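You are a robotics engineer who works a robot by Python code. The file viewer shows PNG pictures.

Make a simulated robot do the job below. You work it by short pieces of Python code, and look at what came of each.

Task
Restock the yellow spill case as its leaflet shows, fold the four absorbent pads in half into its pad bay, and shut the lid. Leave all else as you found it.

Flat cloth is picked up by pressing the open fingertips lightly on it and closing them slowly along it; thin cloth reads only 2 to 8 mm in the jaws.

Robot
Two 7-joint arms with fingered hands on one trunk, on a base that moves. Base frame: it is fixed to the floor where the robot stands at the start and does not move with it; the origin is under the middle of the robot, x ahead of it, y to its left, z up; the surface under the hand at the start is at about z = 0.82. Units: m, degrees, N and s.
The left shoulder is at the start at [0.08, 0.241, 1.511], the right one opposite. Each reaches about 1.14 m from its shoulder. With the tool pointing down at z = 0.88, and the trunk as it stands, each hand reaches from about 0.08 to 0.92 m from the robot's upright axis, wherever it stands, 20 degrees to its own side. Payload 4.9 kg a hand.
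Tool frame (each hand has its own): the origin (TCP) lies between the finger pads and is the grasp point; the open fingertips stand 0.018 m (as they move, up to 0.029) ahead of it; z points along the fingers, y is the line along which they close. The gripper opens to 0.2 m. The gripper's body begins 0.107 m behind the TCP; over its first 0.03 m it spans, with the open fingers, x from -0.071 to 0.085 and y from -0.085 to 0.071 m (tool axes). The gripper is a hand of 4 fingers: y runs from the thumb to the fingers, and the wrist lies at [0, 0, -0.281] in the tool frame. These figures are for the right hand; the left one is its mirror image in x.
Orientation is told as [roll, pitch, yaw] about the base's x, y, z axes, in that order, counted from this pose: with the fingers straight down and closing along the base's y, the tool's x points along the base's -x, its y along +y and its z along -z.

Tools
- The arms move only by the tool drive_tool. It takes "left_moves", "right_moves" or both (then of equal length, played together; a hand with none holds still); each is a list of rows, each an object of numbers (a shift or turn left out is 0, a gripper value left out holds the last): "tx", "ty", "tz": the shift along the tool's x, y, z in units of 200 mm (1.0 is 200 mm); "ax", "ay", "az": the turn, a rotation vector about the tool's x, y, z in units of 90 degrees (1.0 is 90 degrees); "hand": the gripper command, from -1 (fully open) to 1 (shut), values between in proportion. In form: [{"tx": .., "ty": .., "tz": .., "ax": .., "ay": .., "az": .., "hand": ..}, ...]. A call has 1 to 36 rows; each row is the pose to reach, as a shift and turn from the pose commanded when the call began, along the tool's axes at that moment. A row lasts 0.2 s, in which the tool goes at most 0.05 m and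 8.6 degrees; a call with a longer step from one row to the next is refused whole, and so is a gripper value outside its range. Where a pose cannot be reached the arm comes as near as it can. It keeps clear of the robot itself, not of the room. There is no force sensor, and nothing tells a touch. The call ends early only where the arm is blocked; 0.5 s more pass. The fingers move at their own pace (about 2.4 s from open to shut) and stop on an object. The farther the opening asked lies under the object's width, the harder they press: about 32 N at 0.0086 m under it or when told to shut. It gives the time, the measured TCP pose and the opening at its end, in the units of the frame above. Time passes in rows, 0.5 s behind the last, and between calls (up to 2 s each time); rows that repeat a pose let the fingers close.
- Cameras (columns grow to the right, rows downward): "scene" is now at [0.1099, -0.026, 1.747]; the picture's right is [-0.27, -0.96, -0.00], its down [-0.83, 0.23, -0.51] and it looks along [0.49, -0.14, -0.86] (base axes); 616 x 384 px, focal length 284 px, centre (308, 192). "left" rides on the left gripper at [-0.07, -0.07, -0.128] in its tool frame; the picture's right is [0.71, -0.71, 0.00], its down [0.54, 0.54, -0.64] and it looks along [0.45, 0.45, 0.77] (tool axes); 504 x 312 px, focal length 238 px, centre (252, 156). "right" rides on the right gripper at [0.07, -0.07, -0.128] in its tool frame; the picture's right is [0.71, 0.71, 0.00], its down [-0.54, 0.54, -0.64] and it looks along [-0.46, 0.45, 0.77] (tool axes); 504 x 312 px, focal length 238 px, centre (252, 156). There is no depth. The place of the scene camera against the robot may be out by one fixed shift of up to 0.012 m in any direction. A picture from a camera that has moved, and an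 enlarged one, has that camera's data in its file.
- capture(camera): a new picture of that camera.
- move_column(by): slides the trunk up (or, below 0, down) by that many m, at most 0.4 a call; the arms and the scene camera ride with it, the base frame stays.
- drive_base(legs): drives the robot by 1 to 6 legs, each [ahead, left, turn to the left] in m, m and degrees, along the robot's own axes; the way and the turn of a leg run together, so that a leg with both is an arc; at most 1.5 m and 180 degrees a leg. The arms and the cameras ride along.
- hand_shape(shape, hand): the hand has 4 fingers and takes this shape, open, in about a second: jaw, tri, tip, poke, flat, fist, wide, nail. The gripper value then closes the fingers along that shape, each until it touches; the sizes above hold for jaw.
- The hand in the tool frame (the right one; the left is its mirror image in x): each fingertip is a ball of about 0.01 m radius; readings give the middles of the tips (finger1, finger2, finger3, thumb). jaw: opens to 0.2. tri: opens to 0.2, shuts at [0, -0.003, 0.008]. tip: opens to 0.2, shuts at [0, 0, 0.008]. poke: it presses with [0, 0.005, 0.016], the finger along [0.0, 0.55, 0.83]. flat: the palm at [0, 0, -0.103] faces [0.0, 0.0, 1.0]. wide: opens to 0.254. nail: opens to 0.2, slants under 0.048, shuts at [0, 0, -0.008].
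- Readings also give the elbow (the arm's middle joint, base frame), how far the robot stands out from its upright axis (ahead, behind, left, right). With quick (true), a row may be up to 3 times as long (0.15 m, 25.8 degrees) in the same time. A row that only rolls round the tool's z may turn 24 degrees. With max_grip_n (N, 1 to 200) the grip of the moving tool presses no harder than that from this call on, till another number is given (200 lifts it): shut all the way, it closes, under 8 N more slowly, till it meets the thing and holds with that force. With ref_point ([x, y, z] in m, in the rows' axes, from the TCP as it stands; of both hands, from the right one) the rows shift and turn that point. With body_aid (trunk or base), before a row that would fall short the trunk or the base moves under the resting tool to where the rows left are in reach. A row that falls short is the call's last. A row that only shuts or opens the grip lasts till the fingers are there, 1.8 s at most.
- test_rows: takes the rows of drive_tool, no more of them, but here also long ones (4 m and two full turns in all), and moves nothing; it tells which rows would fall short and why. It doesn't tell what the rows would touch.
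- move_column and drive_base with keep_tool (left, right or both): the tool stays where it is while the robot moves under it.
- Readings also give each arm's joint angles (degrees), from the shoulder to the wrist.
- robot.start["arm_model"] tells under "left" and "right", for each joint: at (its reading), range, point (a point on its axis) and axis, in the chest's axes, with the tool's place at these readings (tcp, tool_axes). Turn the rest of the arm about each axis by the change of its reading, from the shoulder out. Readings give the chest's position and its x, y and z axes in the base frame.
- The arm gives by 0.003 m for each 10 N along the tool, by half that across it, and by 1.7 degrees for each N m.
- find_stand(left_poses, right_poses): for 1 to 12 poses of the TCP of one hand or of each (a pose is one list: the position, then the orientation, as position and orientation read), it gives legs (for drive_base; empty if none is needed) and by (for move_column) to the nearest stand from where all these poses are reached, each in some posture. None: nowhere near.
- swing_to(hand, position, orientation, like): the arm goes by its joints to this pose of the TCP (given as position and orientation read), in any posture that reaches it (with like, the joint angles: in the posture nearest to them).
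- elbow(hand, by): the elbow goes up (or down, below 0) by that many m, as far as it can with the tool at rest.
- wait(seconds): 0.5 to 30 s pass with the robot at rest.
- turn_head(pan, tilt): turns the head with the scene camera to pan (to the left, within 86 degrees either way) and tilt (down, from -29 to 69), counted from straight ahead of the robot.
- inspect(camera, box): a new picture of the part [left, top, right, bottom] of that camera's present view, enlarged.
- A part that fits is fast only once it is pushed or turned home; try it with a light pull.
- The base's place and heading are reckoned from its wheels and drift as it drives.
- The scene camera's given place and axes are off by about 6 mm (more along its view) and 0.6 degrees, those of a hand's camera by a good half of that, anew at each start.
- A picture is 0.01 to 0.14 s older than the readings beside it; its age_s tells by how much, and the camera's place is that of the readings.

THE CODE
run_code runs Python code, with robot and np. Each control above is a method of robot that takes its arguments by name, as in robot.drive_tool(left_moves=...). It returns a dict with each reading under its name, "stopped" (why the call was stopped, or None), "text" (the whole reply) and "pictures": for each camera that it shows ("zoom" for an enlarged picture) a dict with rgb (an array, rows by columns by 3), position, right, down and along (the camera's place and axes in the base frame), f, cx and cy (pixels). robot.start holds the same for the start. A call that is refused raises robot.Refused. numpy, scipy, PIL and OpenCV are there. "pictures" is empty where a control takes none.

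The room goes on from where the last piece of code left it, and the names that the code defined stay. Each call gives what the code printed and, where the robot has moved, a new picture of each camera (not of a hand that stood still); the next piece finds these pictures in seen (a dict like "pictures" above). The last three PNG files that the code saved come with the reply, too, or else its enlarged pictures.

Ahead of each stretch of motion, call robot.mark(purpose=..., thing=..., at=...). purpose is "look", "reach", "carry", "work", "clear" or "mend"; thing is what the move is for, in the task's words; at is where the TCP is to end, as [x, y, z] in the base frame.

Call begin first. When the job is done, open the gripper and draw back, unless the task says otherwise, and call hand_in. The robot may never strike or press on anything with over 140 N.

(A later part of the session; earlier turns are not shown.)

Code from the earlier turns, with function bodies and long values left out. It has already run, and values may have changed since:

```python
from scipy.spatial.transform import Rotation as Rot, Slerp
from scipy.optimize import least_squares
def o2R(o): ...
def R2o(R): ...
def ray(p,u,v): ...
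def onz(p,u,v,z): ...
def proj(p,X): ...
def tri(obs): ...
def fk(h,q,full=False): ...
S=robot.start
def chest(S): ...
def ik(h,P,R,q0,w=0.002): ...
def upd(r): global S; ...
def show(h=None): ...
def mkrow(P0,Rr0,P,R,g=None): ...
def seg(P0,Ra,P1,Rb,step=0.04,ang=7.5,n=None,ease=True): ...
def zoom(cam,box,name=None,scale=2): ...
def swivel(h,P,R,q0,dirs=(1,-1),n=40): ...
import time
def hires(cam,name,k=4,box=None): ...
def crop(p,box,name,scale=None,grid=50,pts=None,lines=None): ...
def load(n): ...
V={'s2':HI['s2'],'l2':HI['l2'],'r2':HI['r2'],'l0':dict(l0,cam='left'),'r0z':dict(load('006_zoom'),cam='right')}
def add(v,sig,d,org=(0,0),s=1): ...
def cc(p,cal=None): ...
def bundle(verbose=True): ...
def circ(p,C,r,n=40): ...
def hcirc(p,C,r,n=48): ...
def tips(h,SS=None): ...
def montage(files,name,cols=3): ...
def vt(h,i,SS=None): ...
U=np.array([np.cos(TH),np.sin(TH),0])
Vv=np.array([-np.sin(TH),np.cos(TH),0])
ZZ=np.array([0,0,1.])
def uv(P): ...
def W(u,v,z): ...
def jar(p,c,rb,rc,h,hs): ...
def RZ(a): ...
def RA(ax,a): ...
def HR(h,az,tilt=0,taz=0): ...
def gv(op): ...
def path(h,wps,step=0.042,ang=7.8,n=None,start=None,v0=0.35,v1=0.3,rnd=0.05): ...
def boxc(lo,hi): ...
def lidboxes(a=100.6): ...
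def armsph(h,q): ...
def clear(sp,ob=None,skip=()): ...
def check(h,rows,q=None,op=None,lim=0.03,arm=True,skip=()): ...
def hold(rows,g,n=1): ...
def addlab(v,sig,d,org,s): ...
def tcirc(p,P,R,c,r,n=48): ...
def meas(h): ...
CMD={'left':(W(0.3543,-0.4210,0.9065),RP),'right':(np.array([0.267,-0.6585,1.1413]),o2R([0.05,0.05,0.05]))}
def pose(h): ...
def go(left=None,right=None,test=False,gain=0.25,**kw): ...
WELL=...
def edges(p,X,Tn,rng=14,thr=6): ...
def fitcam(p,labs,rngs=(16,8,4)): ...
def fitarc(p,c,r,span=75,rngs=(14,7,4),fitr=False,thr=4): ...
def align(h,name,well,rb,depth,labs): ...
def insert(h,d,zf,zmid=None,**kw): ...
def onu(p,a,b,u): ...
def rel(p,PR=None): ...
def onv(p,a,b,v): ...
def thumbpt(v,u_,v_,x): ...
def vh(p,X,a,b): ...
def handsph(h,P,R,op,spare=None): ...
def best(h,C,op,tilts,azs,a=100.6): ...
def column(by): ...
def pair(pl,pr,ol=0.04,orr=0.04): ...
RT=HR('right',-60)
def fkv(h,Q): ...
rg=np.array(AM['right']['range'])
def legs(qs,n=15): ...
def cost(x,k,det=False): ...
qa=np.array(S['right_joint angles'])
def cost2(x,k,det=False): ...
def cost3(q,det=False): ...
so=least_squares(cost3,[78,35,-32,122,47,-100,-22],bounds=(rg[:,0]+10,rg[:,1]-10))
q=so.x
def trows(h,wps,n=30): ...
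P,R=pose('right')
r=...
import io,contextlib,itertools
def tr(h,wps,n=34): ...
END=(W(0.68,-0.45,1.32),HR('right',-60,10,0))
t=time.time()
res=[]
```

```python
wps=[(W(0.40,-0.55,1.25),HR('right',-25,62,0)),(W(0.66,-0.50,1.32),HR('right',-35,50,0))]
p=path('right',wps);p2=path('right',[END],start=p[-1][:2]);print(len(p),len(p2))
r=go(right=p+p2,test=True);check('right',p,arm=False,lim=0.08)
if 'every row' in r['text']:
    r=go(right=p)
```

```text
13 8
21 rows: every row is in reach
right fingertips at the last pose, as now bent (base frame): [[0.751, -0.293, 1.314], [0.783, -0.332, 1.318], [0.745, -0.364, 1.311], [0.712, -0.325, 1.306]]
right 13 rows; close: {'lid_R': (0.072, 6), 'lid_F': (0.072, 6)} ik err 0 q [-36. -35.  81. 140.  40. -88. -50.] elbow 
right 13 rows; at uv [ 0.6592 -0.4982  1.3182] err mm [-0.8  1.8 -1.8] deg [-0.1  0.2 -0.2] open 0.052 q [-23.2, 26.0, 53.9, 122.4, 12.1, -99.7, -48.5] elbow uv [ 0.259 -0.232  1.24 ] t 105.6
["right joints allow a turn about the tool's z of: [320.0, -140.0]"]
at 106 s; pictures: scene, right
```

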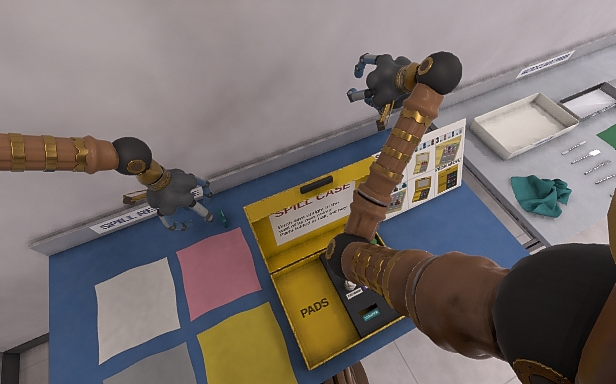

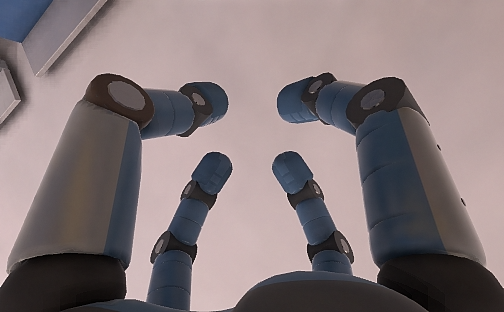

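```python
qa=np.array(S['right_joint angles']);Tn=W(0.66,-0.46,1.32);Rn=HR('right',-75,10,0)
def cost4(q,det=False):
    (P,R,pts),=legs([qa,q]);d=P[-1]-P[0];t=np.clip((P-P[0])@d/(d@d+1e-9),0,1);dev=np.linalg.norm(P-P[0]-t[:,None]*d,axis=1);sink=min(P[0,2],P[-1,2])-P[:,2]
    if det:print('dev',dev.max().round(3),'sink',sink.max().round(3),'\n tcp',[uv(p).round(2).tolist() for p in P[::2]],'\n elbow',[uv(p).round(2).tolist() for p in pts[::2,3]],'\n zdir',[uv(p).round(1).tolist() for p in R[::2,:,2]])
    return np.r_[np.maximum(dev-0.11,0)*30,np.maximum(sink-0.03,0)*30,np.maximum(P@U-0.75,0)*20,(P[-1]-Tn)*4,max(0,q[2]+45)*0.03,Rot.from_matrix(R[-1]@Rn.T).as_rotvec()*0.3]
so=least_squares(cost4,[55,35,-40,122,47,-100,-22],bounds=(rg[:,0]+10,rg[:,1]-10));q=so.x;print(q.round());cost4(q,True)
P,R=pose('right')
for o in swivel('right',P,R,qa,dirs=(1,-1),n=14):
    for x in o[:14]: print('  ',*x)
    print()
```

```text
[  50.   33.  -45.  117.   29. -105.   34.]
dev 0.11 sink 0.0 
 tcp [[0.66, -0.49, 1.32], [0.68, -0.49, 1.37], [0.7, -0.48, 1.4], [0.7, -0.47, 1.42], [0.71, -0.46, 1.42], [0.7, -0.46, 1.4], [0.69, -0.46, 1.36], [0.66, -0.46, 1.31]] 
 elbow [[0.26, -0.23, 1.24], [0.27, -0.26, 1.25], [0.28, -0.3, 1.25], [0.28, -0.33, 1.26], [0.27, -0.37, 1.26], [0.25, -0.4, 1.27], [0.23, -0.44, 1.27], [0.2, -0.46, 1.27]] 
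 zdir [[0.8, -0.0, -0.6], [0.8, 0.0, -0.6], [0.8, 0.0, -0.6], [0.8, 0.0, -0.6], [0.8, 0.0, -0.7], [0.7, 0.0, -0.7], [0.6, -0.0, -0.8], [0.5, -0.0, -0.8]]
   [ -31.   34.   66.  121.    7. -101.  -58.] 14 [ 0.33 -0.14  1.27]
   [ -36.   43.   77.  121.   -1. -101.  -69.] 14 [ 0.36 -0.09  1.31]
   [ -38.   53.   85.  121.   -8. -100.  -80.] 15 [ 0.39 -0.05  1.37]
   [-38.  65.  93. 121. -16. -98. -92.] 17 [ 0.42 -0.02  1.44]
   [ -37.   76.  100.  121.  -23.  -94. -104.] 21 [ 0.45 -0.01  1.52]
   [ -34.   88.  107.  121.  -30.  -88. -115.] 26 [ 0.47 -0.02  1.6 ]
   [ -30.   99.  115.  121.  -35.  -81. -126.] 25 [ 0.49 -0.05  1.68]
   [ -24.  109.  124.  121.  -39.  -74. -136.] 15 [ 0.49 -0.09  1.75]
   [ -16.  118.  134.  121.  -41.  -66. -146.] 6 [ 0.48 -0.15  1.81]
   [  -7.  124.  145.  121.  -42.  -59. -155.] 0 [ 0.47 -0.21  1.85]
   [   3.  129.  157.  121.  -42.  -52. -164.] -10 [ 0.45 -0.27  1.88]
   [  13.  131.  170.  121.  -40.  -46. -173.] -23 [ 0.43 -0.33  1.9 ]
   [  24.  132.  182.  121.  -37.  -41. -183.] -35 [ 0.41 -0.38  1.9 ]

   [-12.  22.  40. 121.  17. -98. -43.] 17 [ 0.28 -0.22  1.23]
   [ -0.  19.  26. 121.  20. -96. -37.] 19 [ 0.26 -0.25  1.22]
   [ 12.  18.  11. 121.  22. -94. -33.] 21 [ 0.25 -0.28  1.22]
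   [ 25.  17.  -3. 121.  25. -93. -29.] 22 [ 0.24 -0.31  1.22]
   [ 38.  18. -18. 121.  27. -91. -26.] 24 [ 0.23 -0.34  1.22]
   [ 50.  20. -33. 121.  29. -89. -21.] 26 [ 0.22 -0.37  1.22]
   [ 62.  24. -47. 121.  32. -86. -16.] 26 [ 0.21 -0.4   1.23]
   [ 72.  30. -60. 121.  35. -81. -10.] 26 [ 0.19 -0.45  1.25]
   [ 78.  38. -72. 121.  38. -75.  -1.] 26 [ 0.18 -0.51  1.29]
   [ 82.  49. -82. 121.  41. -68.   8.] 25 [ 0.17 -0.57  1.34]
   [ 83.  61. -90. 121.  42. -59.  19.] 24 [ 0.17 -0.62  1.42]
   [ 82.  73. -97. 121.  42. -51.  30.] 25 [ 0.18 -0.65  1.49]
   [  80.   84. -104.  121.   39.  -43.   43.] 26 [ 0.2  -0.67  1.57]
   [  77.   93. -111.  121.   34.  -37.   56.] 26 [ 0.22 -0.66  1.64]
at 106 s; pictures: none, as the robot has not moved
```

```python
P,R,_=fkv('right',q[None]);P=P[0];R=Rot.from_matrix(R[0]).as_matrix()
try:
    r=upd(robot.swing_to(hand='right',position=P.tolist(),orientation=R2o(R).tolist(),like=q.tolist()));CMD['right']=(P,R);show('right');print(S['clock'])
    if S['right_joint angles'][2]<-20:
        r=upd(robot.elbow(hand='right',by=0.4));show('right');print(S['clock'],uv(np.array(S['right_elbow'])),uv(meas('right')[0]-P)*1000,S['chest position'])
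except robot.Refused as e: print('refused',e)
```

```text
right [0.728, -0.3431, 1.313] [29.2, 14.0, -106.7] open 0.052 jaw q [67.1, 53.8, -74.2, 118.3, 45.2, -90.1, 54.9] elbow [0.259, -0.5636, 1.3749]
112.5
right [0.7271, -0.3423, 1.3142] [29.2, 14.0, -106.7] open 0.052 jaw q [62.3, 109.9, -116.0, 118.4, 61.5, -39.0, 94.1] elbow [0.3101, -0.6022, 1.7643]
115.7 [ 0.2036 -0.646   1.7643] [-0.7056  0.2657  0.9868] [0.0069, -0.0001, 1.63]
at 116 s; pictures: scene, right
```

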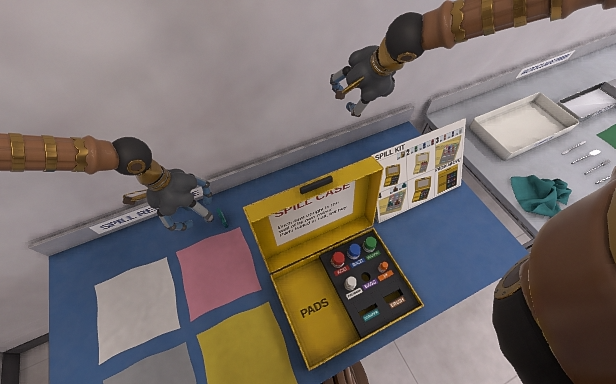

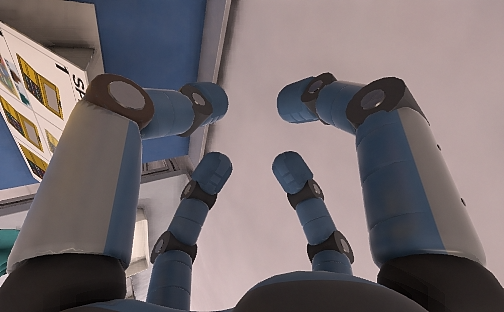

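```python
CY={}
for n,rb,rc in(('solv',0.022,0.019),('base',0.022,0.019),('acid',0.022,0.019),('pH',0.0133,0.0105),('eye',0.0183,0.015)):
    c=uv(WELL[n]);CY[n+'B']=(c[0],c[1],rb,0.888);CY[n+'C']=(c[0],c[1],rc,0.91)
_clear=clear
def clear(sp,ob=None,skip=()):
    out=_clear(sp,ob,skip)
    if ob is None:
        X=np.c_[sp[:,:3]@U,sp[:,:3]@Vv,sp[:,2]]
        for n,(a,b,r_,zt) in CY.items():
            if n in skip: continue
            d=np.c_[np.hypot(X[:,0]-a,X[:,1]-b)-r_,X[:,2]-zt];out[n]=float((np.linalg.norm(np.maximum(d,0),axis=1)+np.minimum(d.max(1),0)-sp[:,3]).min())
    return out
PU=W(0.525,-0.454,0.888)
res=[]
for tl in(26,30):
  for taz in(180,185,190,195):
    for az in(-100,-96,-92):
        R=HR('right',az,tl,taz);cl=clear(handsph('right',PU-R[:,2]*0.008,R,0.046));res.append((round(min(cl.values()),4),tl,taz,az,min(cl,key=cl.get)))
print(sorted(res,reverse=True)[:4],[x for x in sorted(res,reverse=True) if x[1]==26][:2])
RG=HR('right',-96,29,187);Tg=PU-RG[:,2]*0.008
for rot in(70,75,80,83,86,90,95,165,173,180):
    R=RZ(rot)@RG;cl=clear(handsph('right',np.r_[WELL['bags'][:2],0.8935]-R[:,2]*0.008,R,0.044));k=min(cl,key=cl.get);print(rot,k,round(cl[k],4),end='; ')
CY['purple']=(0.525,-0.454,0.0156,0.904)
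ap=np.array([0,0,1])*np.cos(np.radians(20))+np.sin(np.radians(20))*(U*0.97+Vv*0.25)
pa=path('right',[(W(0.66,-0.40,1.17),HR('right',-100,0,187),gv(0.048)),(Tg+ap*0.14+0.015*U+0.01*Vv,RG),(Tg+ap*0.055,RG)],step=0.035)
print();q=check('right',pa+path('right',[(Tg,RG)],start=pa[-1][:2],step=0.008),op=0.046,lim=0.05);r=go(right=pa,test=True)
```

```text
[(0.0125, 30, 185, -96, 'lid_R'), (0.011, 30, 180, -96, 'leaf'), (0.0108, 30, 190, -96, 'lid_R'), (0.0101, 30, 185, -92, 'leaf')] [(0.0096, 26, 180, -96, 'lid_top'), (0.0094, 26, 185, -96, 'lid_top')]
70 eyeC -0.0116; 75 eyeC -0.0064; 80 eyeC -0.0011; 83 eyeC 0.0021; 86 eyeB 0.0049; 90 eyeB 0.0082; 95 eyeC 0.0114; 165 eyeB 0.0067; 173 pHC 0.0113; 180 pHC 0.0138; 
right 23 rows; close: {'lid_top': (0.011, 21), 'lid_R': (0.011, 21), 'lid_F': (0.044, 8), 'lid_B': (0.039, 22), 'table': (0.045, 22), 'leaf': (0.015, 22), 'purple': (0.001, 21), 'arm-lid_top': (0.03, 22), 'arm-lid_R': (0.033, 22), 'arm-lid_F': (0.03, 22)} ik err 0.0 q [  29.   67. -131.   50.  102.  -73.   64.] elbow [ 0.37 -0.48  1.43]
14 rows: every row is in reach
right fingertips at the last pose, as now bent (base frame): [[0.631, -0.326, 0.925], [0.636, -0.375, 0.93], [0.591, -0.377, 0.955], [0.587, -0.326, 0.949]]
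at 116 s; pictures: scene
```

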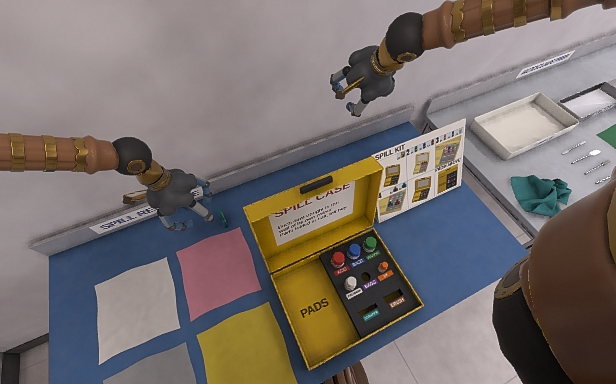

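```python
robot.mark(purpose='reach',thing='purple bags roll',at=Tg.tolist())
r=go(right=pa)
cl=clear(armsph('right',S['right_joint angles']));print({k:round(v,3) for k,v in cl.items() if v<0.1})
V['r16']=hires('right','r16');V['l16']=hires('left','l16',box=[130,100,370,312])
rr=rel(V['r16']);l=cc(V['l16'])
crop(V['r16'],[500,0,1500,900],'a',1.1,50,lines=[hcirc(rr,[PU[0],PU[1],z],0.0156) for z in(0.8215,0.904)]);crop(V['l16'],[850,650,1300,1100],'b',2,50)
```

```text
right 14 rows; at uv [ 0.5466 -0.4479  0.9469] err mm [-0.5  0.9  0.2] deg [0.1 0.1 0.3] open 0.0478 q [32.9, 70.5, -125.4, 57.7, 97.6, -78.4, 68.9] elbow uv [ 0.365 -0.505  1.46 ] t 119.0
["right joints allow a turn about the tool's z of: [100.0, -240.0]"]
{'lid_top': 0.071, 'lid_R': 0.074, 'lid_F': 0.071}
a origin 500 0 scale 1.1
b origin 850 650 scale 2
at 119 s; pictures: scene, right, a.png, b.png
```

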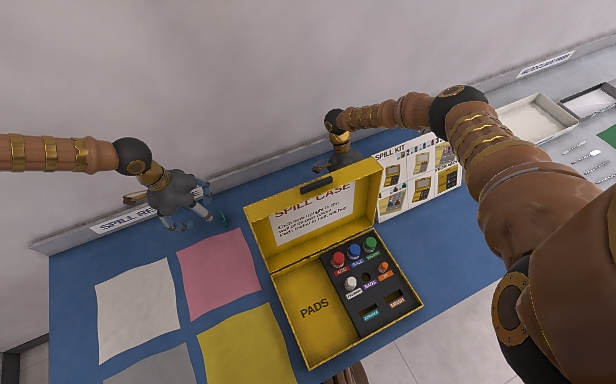

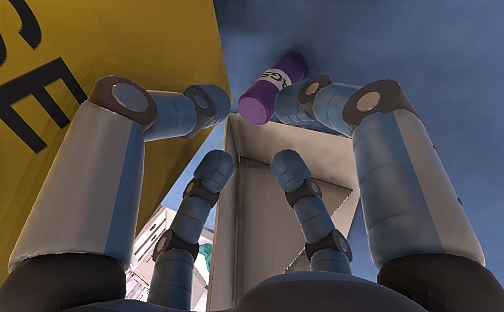

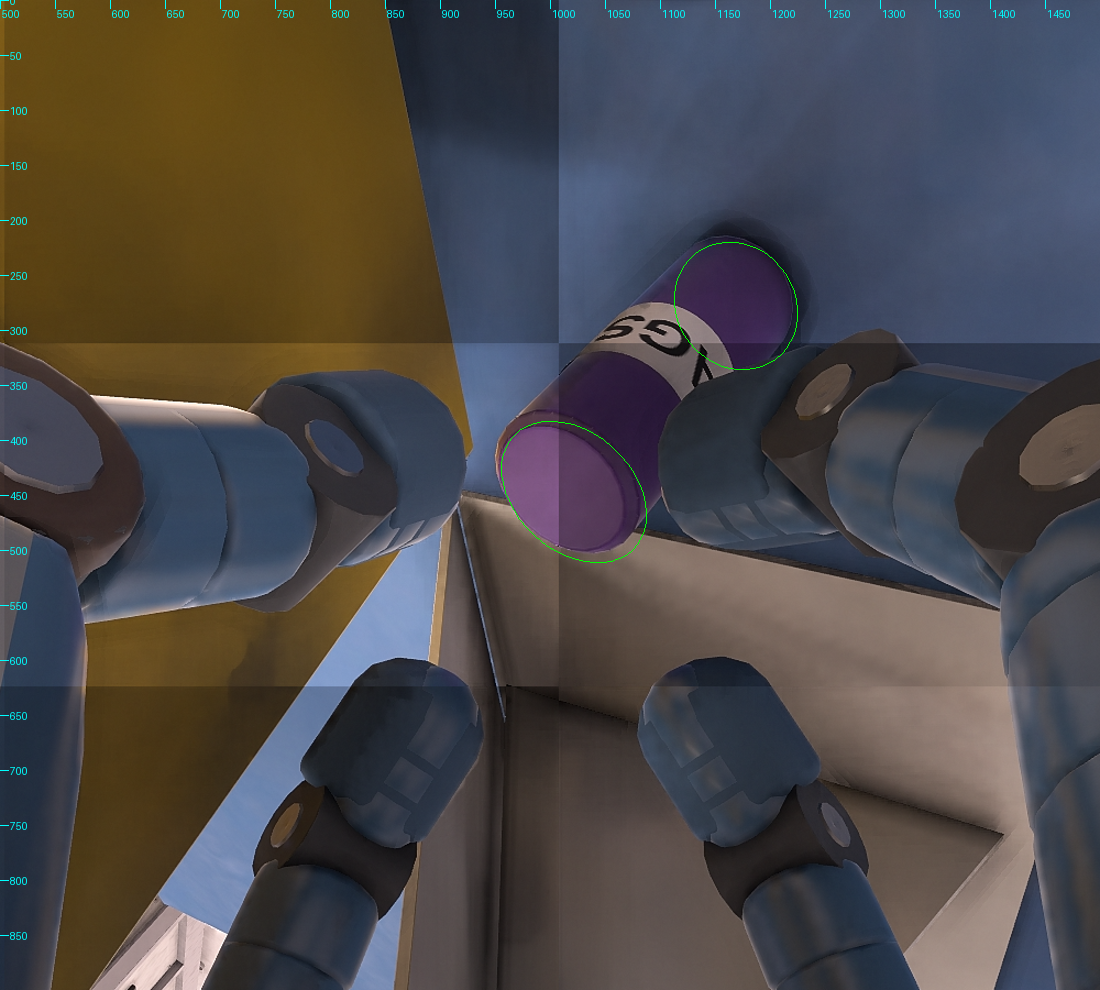

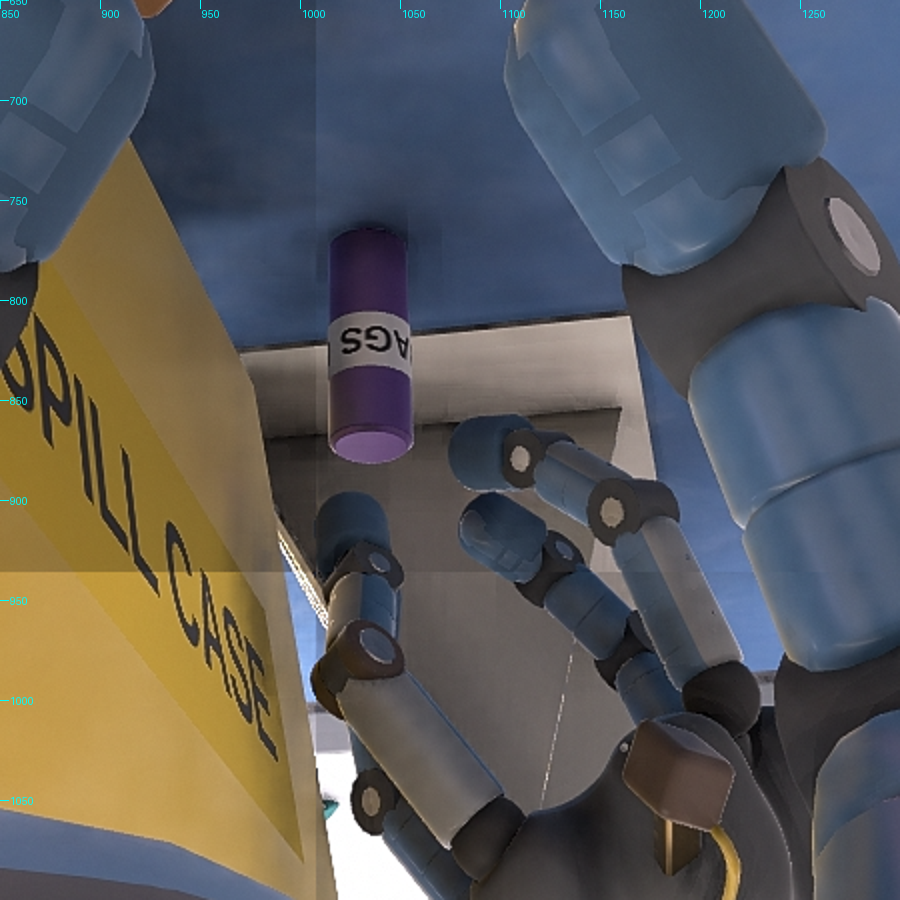

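```python
b,rb,E=fitarc(rr,[PU[0],PU[1],0.8215],0.0156,span=55,rngs=(14,7,4),thr=2);tp=onz(rr,1014.5,440,0.904);print(uv(b),uv(tp))
PU=np.r_[(b[:2]+tp[:2])/2,0.888];Tg=PU-RG[:,2]*0.008
r=go(right=hold(path('right',[(Tg,RG)],step=0.018),1.0),max_grip_n=12);print(S['right_fingertips'])
V['r17']=hires('right','r17',box=[130,0,370,230]);V['l17']=hires('left','l17',box=[130,100,370,312])
rr=rel(V['r17']);l=cc(V['l17'])
crop(V['r17'],[750,150,1400,750],'a',1.5,50,lines=[hcirc(rr,[PU[0],PU[1],z],0.0156) for z in(0.8215,0.904)]);crop(V['l17'],[850,650,1300,1100],'b',2,50)
```

```text
[ 0.5238 -0.4526  0.8215] [ 0.5239 -0.4516  0.904 ]
right 6 rows; at uv [ 0.5278 -0.4522  0.8935] err mm [ 0.2 -0.6 -1.5] deg [0.1 0.  0.4] open 0.0303 q [32.6, 64.6, -124.2, 52.0, 93.6, -76.8, 66.4] elbow uv [ 0.351 -0.493  1.418] t 121.8
["right joints allow a turn about the tool's z of: [110.0, -230.0]"]
[[0.0251, -0.0004, 0.0078], [-0.0001, 0.0238, 0.008], [-0.0243, -0.0003, 0.0071], [-0.0007, -0.0237, 0.0076]]
a origin 750 150 scale 1.5
b origin 850 650 scale 2
at 122 s; pictures: scene, right, a.png, b.png
```

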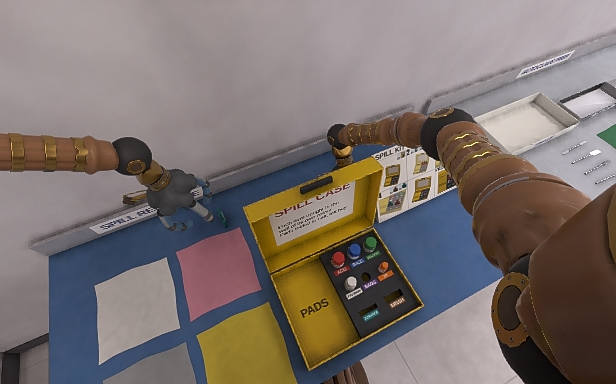

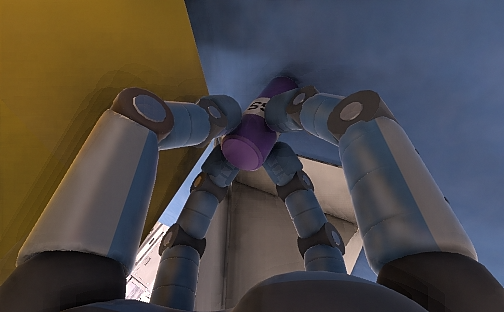

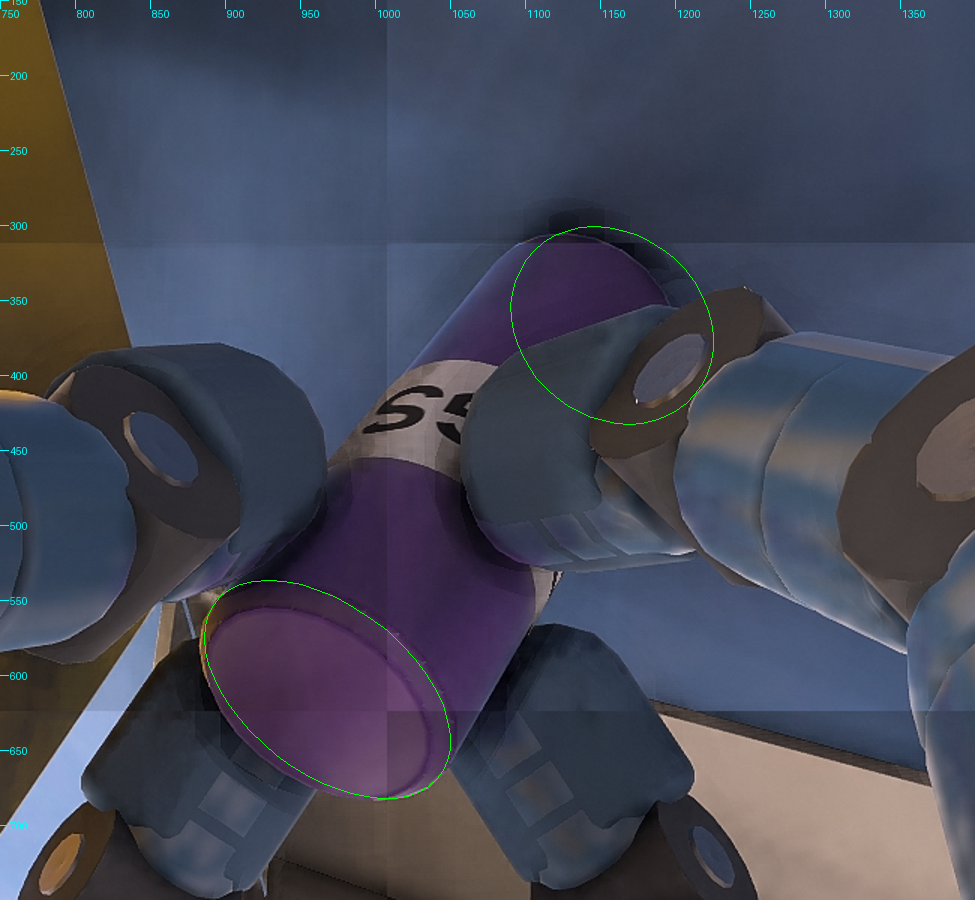

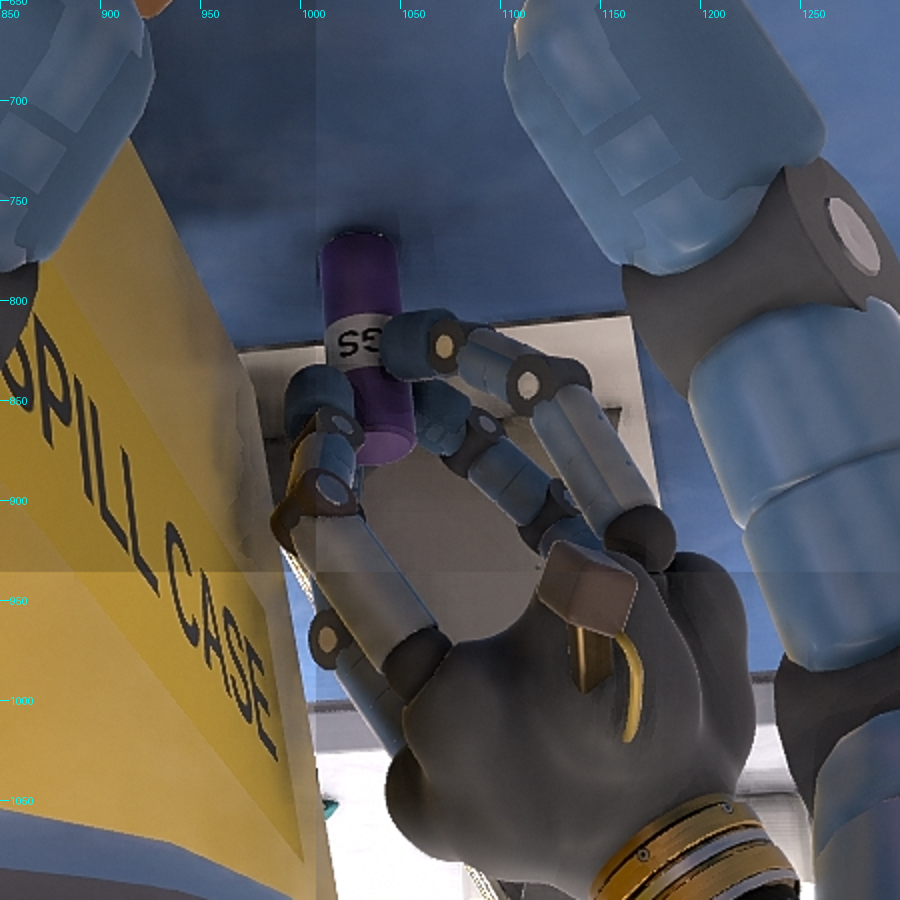

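```python
CY.pop('purple',None)
RG2=HR('right',-96,25.5,187);RB=RZ(96)@RG2;w=WELL['bags'];Th=np.r_[w[:2],0.9425]-RB[:,2]*0.008
pb=path('right',[(Tg+ap*0.07,RG),(W(0.62,-0.40,1.08),RG2),(W(0.66,-0.42,1.22),RG2),(W(0.60,-0.60,1.27),RZ(10)@RG2),(W(0.42,-0.66,1.24),RZ(40)@RG2),(W(0.27,-0.56,1.12),RZ(80)@RG2),(W(0.25,-0.38,1.03),RB),(Th+[0,0,0.045],RB),(Th,RB)],rnd=0.04)
q=check('right',pb,op=0.03,lim=0.05)
def heldclear(rows,ax_tool,L=0.075,r_=0.016):
    m={}
    for i,(P,R,g) in enumerate(rows):
        sp=np.array([np.r_[P+R@(np.array([0,0,0.008])+ax_tool*t),r_] for t in np.linspace(0,L-r_,4)])
        for k,v in clear(sp).items():
            if v<m.get(k,(0.03,))[0]:m[k]=(round(v,3),i)
    print('held thing close:',m)
heldclear(pb,RG2.T@-ZZ,0.067)
r=go(right=pb,test=True)
if 'every row' in r['text']:
    robot.mark(purpose='carry',thing='purple bags roll',at=(Th-[0,0,0.048]).tolist())
    r=go(right=pb);print(S['right_fingertips'])
    V['r18']=hires('right','r18');V['s18']=hires('scene','s18',box=[250,150,460,380])
    crop(V['r18'],[500,0,1600,900],'a',1.1,50);crop(V['s18'],[1200,800,1750,1350],'b',2,50)
```

```text
right 31 rows; close: {'lid_top': (0.013, 0), 'lid_R': (0.013, 0), 'wall': (0.042, 8), 'leaf': (0.023, 0), 'pHC': (0.047, 30), 'eyeB': (0.047, 30), 'eyeC': (0.033, 30), 'arm-lid_top': (0.042, 0), 'arm-lid_R': (0.043, 0), 'arm-lid_F': (0.042, 0), 'arm-wall': (0.046, 8)} ik err 0.155 q [  77.   54. -147.  124.   15.  -98.   22.] elbow [ 0.08 -0.59  1.34]
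held thing close: {'table': (0.021, 0), 'foam': (0.019, 30)}
31 rows: right hand would fall short: row 28, 29, 30, 31 (row 28: joint 3 at its end (1 is at the shoulder); short by 0.012 m and 1.0 degrees; another posture of the arm reaches the last pose; with body_aid the robot looks for a place from which the rows are in reach)
right fingertips at the last pose, as now bent (base frame): [[0.302, -0.294, 0.933], [0.335, -0.289, 0.937], [0.34, -0.318, 0.952], [0.307, -0.325, 0.948]]
at 122 s; pictures: scene
```

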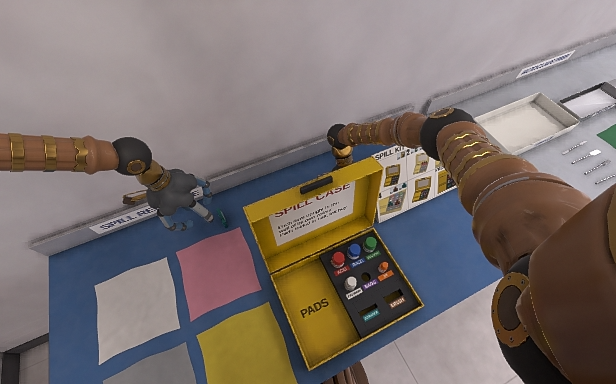

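```python
for rot in(-70,-76,-80,-84,-88,-92,-96,170,178,186):
    R=RZ(rot)@RG2;cl=clear(handsph('right',np.r_[WELL['bags'][:2],0.8935]-R[:,2]*0.008,R,0.044));k=min(cl,key=cl.get);print(rot,k,round(cl[k],4),end='; ')
print()
def mk(rot):
    RB=RZ(rot)@RG2;Th=np.r_[w[:2],0.9425]-RB[:,2]*0.008
    return RB,Th,path('right',[(Tg+ap*0.07,RG),(W(0.62,-0.40,1.08),RG2),(W(0.65,-0.42,1.22),RG2),(W(0.60,-0.60,1.26),RZ(rot*0.2)@RG2),(W(0.42,-0.66,1.21),RZ(rot*0.55)@RG2),(W(0.28,-0.57,1.10),RZ(rot*0.9)@RG2),(W(0.255,-0.40,1.02),RB),(Th+[0,0,0.04],RB),(Th,RB)],rnd=0.04)
for rot in(-84,178):
    RB,Th,pb=mk(rot);q=check('right',pb,op=0.03,lim=0.04);heldclear(pb,RG2.T@-ZZ,0.067);r=go(right=pb+[(Th-[0,0,0.05],RB,1)],test=True)
```

```text
-70 solvC -0.0044; -76 solvC -0.0025; -80 solvC 0.0005; -84 solvC 0.0046; -88 solvC 0.0095; -92 pHC 0.012; -96 pHC 0.0078; 170 eyeB 0.01; 178 pHC 0.0135; 186 foam 0.016; 
right 30 rows; close: {'lid_top': (0.013, 0), 'lid_R': (0.013, 0), 'leaf': (0.023, 0), 'pHC': (0.037, 29)} ik err 0.0 q [  89.   69. -140.  112.   76.  -52.  154.] elbow [ 0.01 -0.65  1.45]
held thing close: {'table': (0.021, 0), 'foam': (0.019, 29)}
31 rows: every row is in reach
right fingertips at the last pose, as now bent (base frame): [[0.341, -0.319, 0.884], [0.308, -0.324, 0.887], [0.303, -0.295, 0.902], [0.336, -0.288, 0.898]]
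right 37 rows; close: {'lid_top': (0.013, 0), 'lid_R': (0.013, 0), 'leaf': (0.023, 0), 'pHC': (0.039, 36), 'eyeC': (0.033, 36)} ik err 0.453 q [ 107.   63. -147.  126.   26.  -54.  -90.] elbow [-0.11 -0.6   1.4 ]
held thing close: {'table': (0.021, 0), 'foam': (0.019, 36)}
38 rows: right hand would fall short: row 30, 31, 32, 33, 34, 35, 36 (row 30: joint 1, 3 at its end (1 is at the shoulder); short by 0.011 m and 1.0 degrees; another posture of the arm reaches the last pose; with body_aid the robot looks for a place from which the rows are in reach)
right fingertips at the last pose, as now bent (base frame): [[0.306, -0.324, 0.884], [0.306, -0.29, 0.887], [0.336, -0.289, 0.902], [0.338, -0.323, 0.898]]
at 122 s; pictures: scene
```

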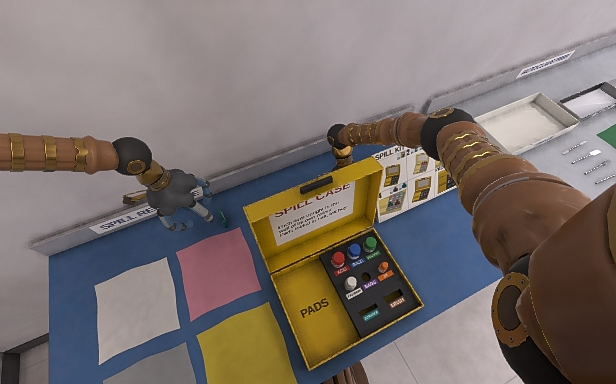

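```python
RB,Th,pb=mk(-91);q=check('right',pb,op=0.03,lim=0.04);r=go(right=pb+[(Th-[0,0,0.05],RB,1)],test=True)
if 'every row' in r['text']:
    robot.mark(purpose='carry',thing='purple bags roll',at=(Th-[0,0,0.048]).tolist())
    r=go(right=pb);print(S['right_fingertips'])
    V['r18']=hires('right','r18');V['s18']=hires('scene','s18',box=[250,150,460,380])
    crop(V['r18'],[400,0,1700,1000],'a',1,50);crop(V['s18'],[1200,800,1750,1350],'b',2,50)
```

```text
right 30 rows; close: {'lid_top': (0.013, 0), 'lid_R': (0.013, 0), 'leaf': (0.023, 0), 'pHC': (0.034, 29)} ik err 0.0 q [  92.   69. -140.  113.   74.  -49.  159.] elbow [-0.01 -0.65  1.44]
31 rows: every row is in reach
right fingertips at the last pose, as now bent (base frame): [[0.34, -0.321, 0.884], [0.306, -0.322, 0.887], [0.305, -0.292, 0.902], [0.338, -0.29, 0.898]]
right 30 rows; at uv [ 0.2677 -0.3599  0.9497] err mm [ 2.6  0.4 -0. ] deg [-0.1  0.3 -0. ] open 0.0303 q [90.6, 69.7, -140.8, 114.1, 73.2, -48.7, 161.7] elbow uv [-0.012 -0.656  1.447] t 128.8
["right joints allow a turn about the tool's z of: [20.0, -340.0]"]
[[0.0236, 0.0002, 0.0083], [0.0011, 0.0215, 0.0078], [-0.0231, -0.0009, 0.0068], [-0.0004, -0.0251, 0.0075]]
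a origin 400 0 scale 1
b origin 1200 800 scale 2
at 129 s; pictures: scene, right, a.png, b.png
```

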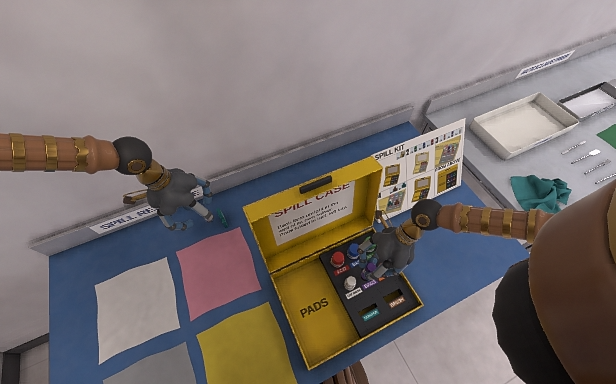

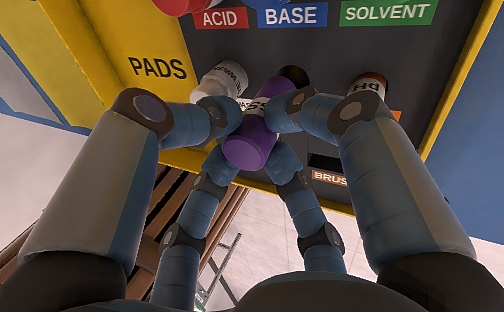

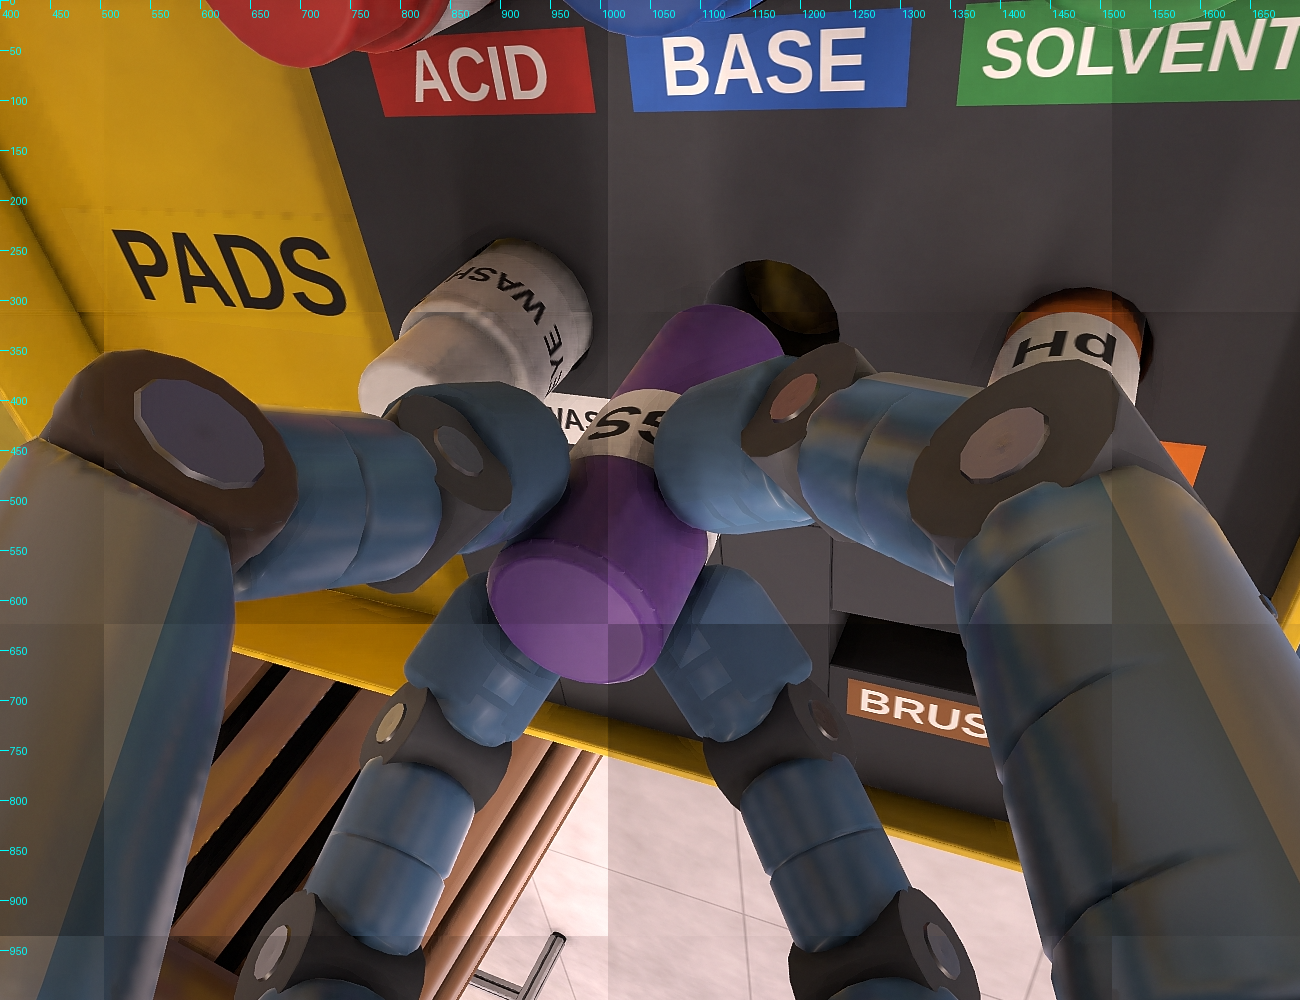

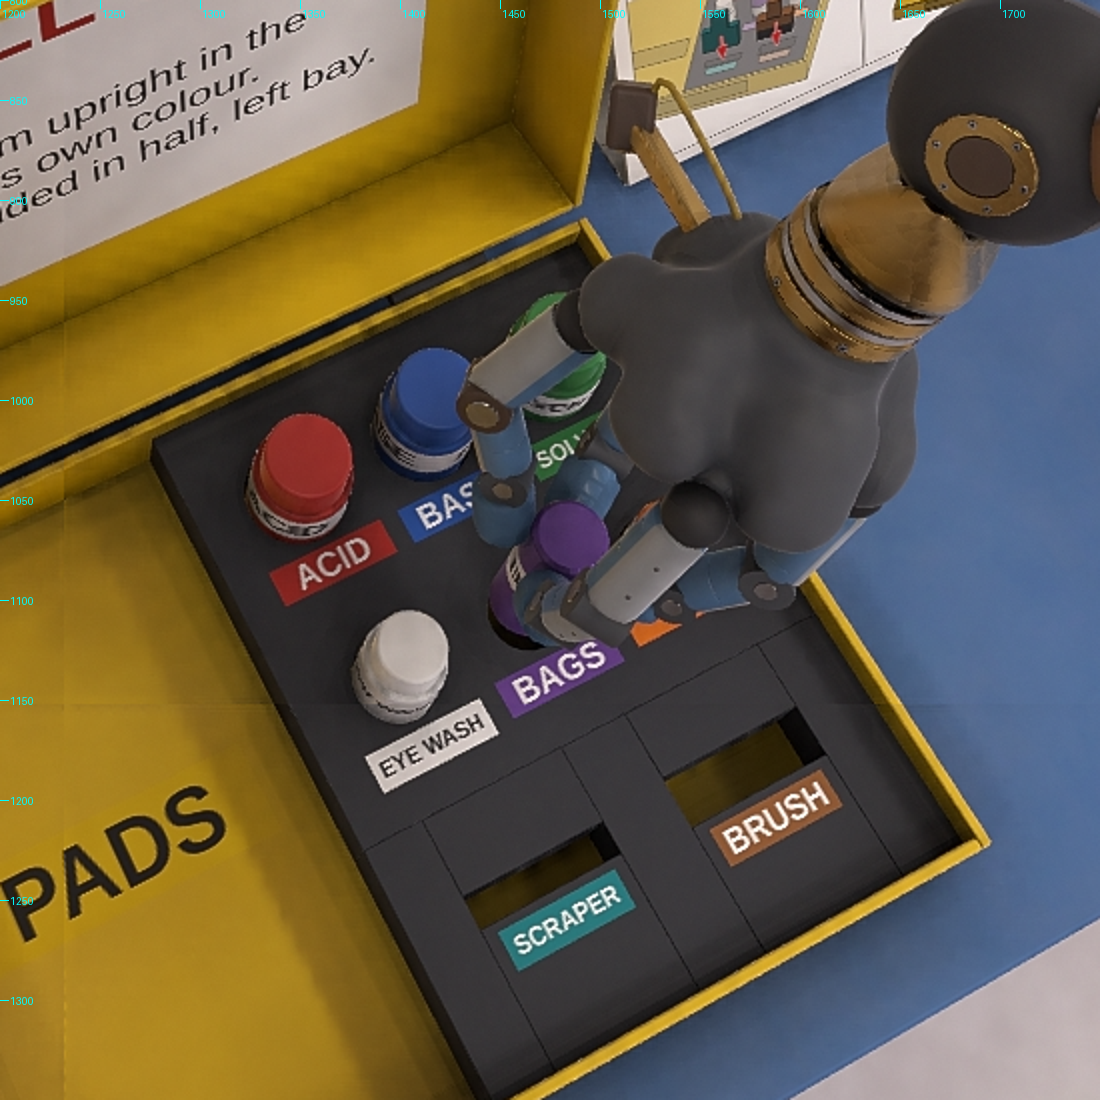

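```python
pr_=fitcam(V['r18'],['solv','base','acid'],rngs=(10,6,4));ps_=fitcam(V['s18'],['acid','eye','scr','brush'],rngs=(5,4,3))
P,R=pose('right');C0=P+R[:,2]*0.008;Lp=0.0825;rp=0.0155
def cyl(x):
    ax=np.array([x[3],x[4],-1.]);ax/=np.linalg.norm(ax);top=C0+x[:3]+[0,0,0.016];return top,ax
def sil(p,top,ax,L,r_):
    e1=p['position']-top;e1-=ax*(e1@ax);D=np.linalg.norm(e1);e1/=D;e2=np.cross(ax,e1);X=[];T=[];a0=np.arccos(r_/D)
    for t in np.radians(np.linspace(-70,70,25)): X.append(top+ax*(L-0.0005)+r_*(np.cos(t)*e1+np.sin(t)*e2));T.append(-np.sin(t)*e1+np.cos(t)*e2)
    for t in np.radians(np.linspace(105,255,25)): X.append(top+ax*0.0008+(r_-0.0003)*(np.cos(t)*e1+np.sin(t)*e2));T.append(-np.sin(t)*e1+np.cos(t)*e2)
    for sg in(1,-1):
        for t in np.linspace(0.004,L-0.004,14): X.append(top+ax*t+r_*(np.cos(a0)*e1+sg*np.sin(a0)*e2));T.append(ax)
    return np.array(X),np.array(T)
x=np.zeros(5);x[3:]=(Vv*0.04)[:2]
for rng in(14,8,4,3):
    X,T=sil(pr_,*cyl(x),Lp,rp);E,nn,ok=edges(pr_,X,T,rng,3)
    def f(x):
        top,ax=cyl(x);X,_=sil(pr_,top,ax,Lp,rp)
        return np.r_[((proj(pr_,X[ok])-E[ok])*nn[ok]).sum(1)/1.2,(proj(ps_,top)-[1486,1068.5])/0.5,x[2]/0.002]
    x=least_squares(f,x,loss='cauchy',x_scale=0.001).x
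top,ax=cyl(x);bot=top+ax*Lp;print('top',uv(top),'bottom',uv(bot),'tilt uv deg',np.degrees(uv(ax)[:2]),'res',np.median(np.abs(f(x))),f(x)[-3:])
X,T=sil(pr_,top,ax,Lp,rp);crop(V['r18'],[850,220,1300,720],'a',2,50,pts=proj(pr_,X),lines=[hcirc(pr_,WELL['bags'],0.017)])
X,T=sil(ps_,top,ax,Lp,rp);crop(V['s18'],[1420,1020,1540,1150],'b',6,50,pts=proj(ps_,X)[::2],lines=[hcirc(ps_,WELL['bags'],0.017)])
```

```text
camera fix mm [-1.4 -0.3 -0.3] deg [0.01 0.   0.05] edges 79 / 96 median res 0.72
camera fix mm [ 0.  -0.1  0. ] deg [-0.02 -0.02 -0.02] edges 118 / 128 median res 0.07
top [ 0.2666 -0.3577  0.9612] bottom [ 0.266  -0.3532  0.8789] tilt uv deg [-0.4162  3.1666] res 0.35358075307805437 [-0.776  -1.3037  1.3759]
a origin 850 220 scale 2
b origin 1420 1020 scale 6
at 129 s; pictures: a.png, b.png
```

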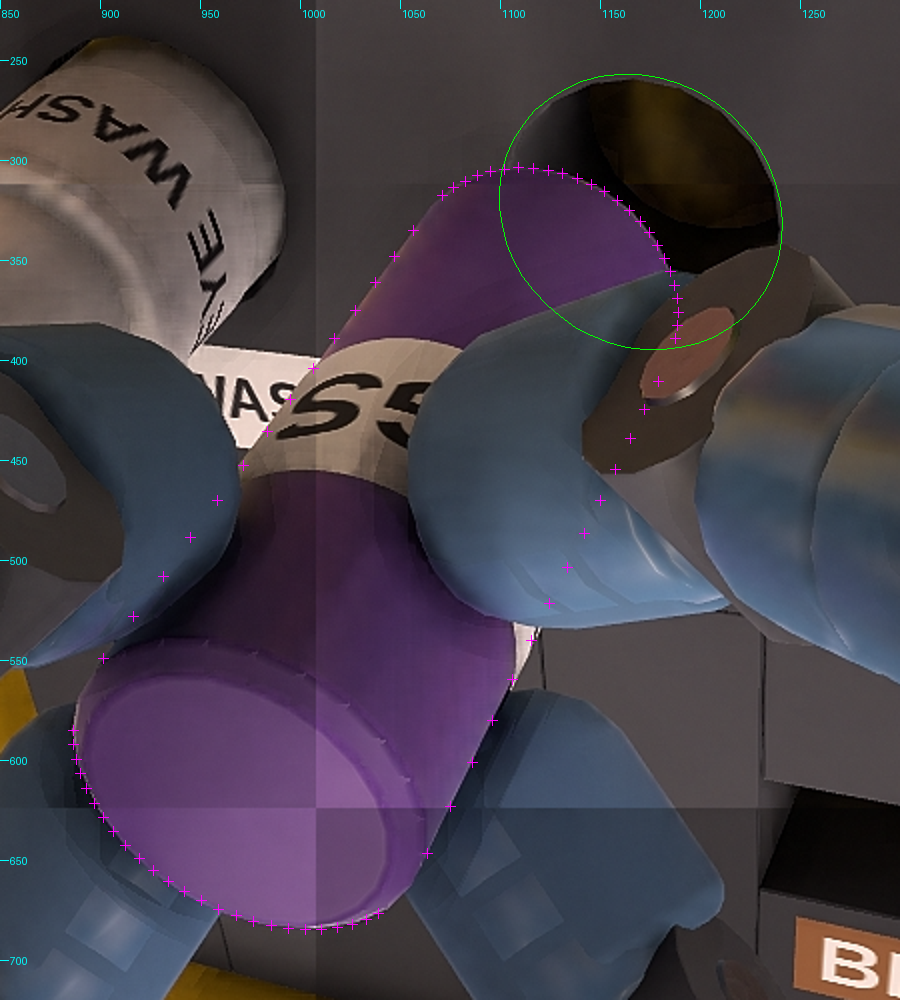

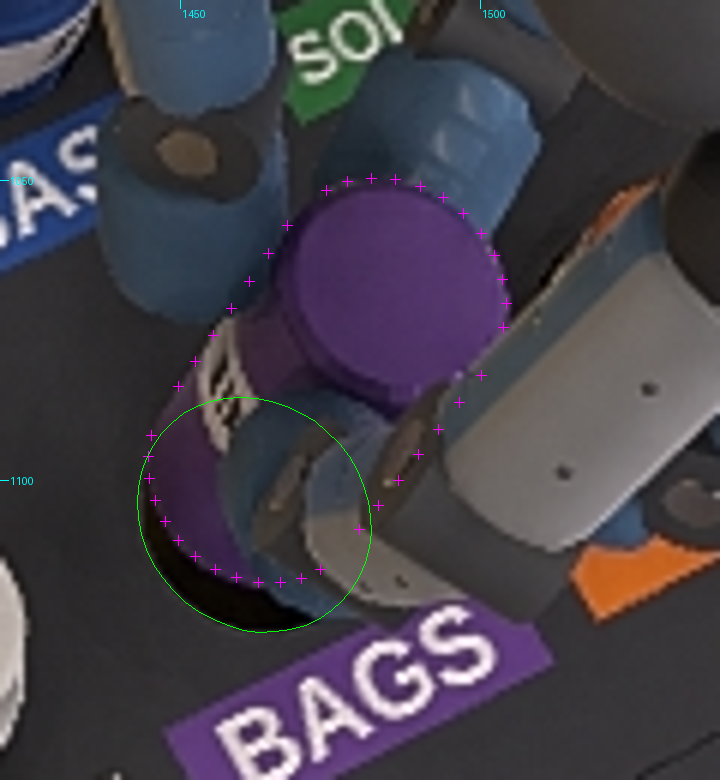

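```python
P,R=pose('right')
ax2=ax+Vv*0.006;ax2/=np.linalg.norm(ax2)
dR=Rot.align_vectors([-ZZ],[ax2])[0].as_matrix();bot2=top+ax2*Lp
tgt=np.r_[(WELL['bags']-0.0004*U)[:2],bot2[2]]
Pn=tgt+dR@(P-bot2);Rn=dR@R;print(uv(Pn-P)*1000)
rows=[(Pn*0.6+P*0.4-[0,0,0.003],Slerp([0,1],Rot.from_matrix([R,Rn]))(0.6).as_matrix(),1.0),(Pn-[0,0,0.007],Rn,1.0)]+[(Pn-[0,0,z],Rn,1.0) for z in(0.013,0.02,0.028,0.036,0.044,0.0495)]
check('right',rows,op=0.044,lim=0.02)
r=go(right=rows,gain=0);print(S['right_fingertips'])
z=zoom('right',[150,40,380,190],'a',2);z=zoom('scene',[335,235,415,300],'b',1.5)
```

```text
[-2.1254  0.117   0.3268]
right 8 rows; close: {'foam': (0.017, 7), 'solvC': (0.016, 7), 'pHB': (0.013, 7), 'pHC': (0.012, 7)} ik err 0.0 q [  90.   66. -143.  109.   67.  -47.  163.] elbow [ 0.   -0.64  1.42]
right 8 rows; at uv [ 0.2636 -0.3596  0.9005] err mm [-0.1  0.5 -0. ] deg [ 0.   0.1 -0.1] open 0.0306 q [92.7, 63.7, -142.0, 109.5, 65.1, -50.5, 162.4] elbow uv [-0.017 -0.634  1.403] t 130.8
["right joints allow a turn about the tool's z of: [20.0, -340.0]"]
[[0.0238, 0.0, 0.0072], [-0.0001, 0.0226, 0.0074], [-0.0226, 0.0001, 0.0073], [0.0002, -0.023, 0.0064]]
at 131 s; pictures: scene, right, a.png, b.png
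```

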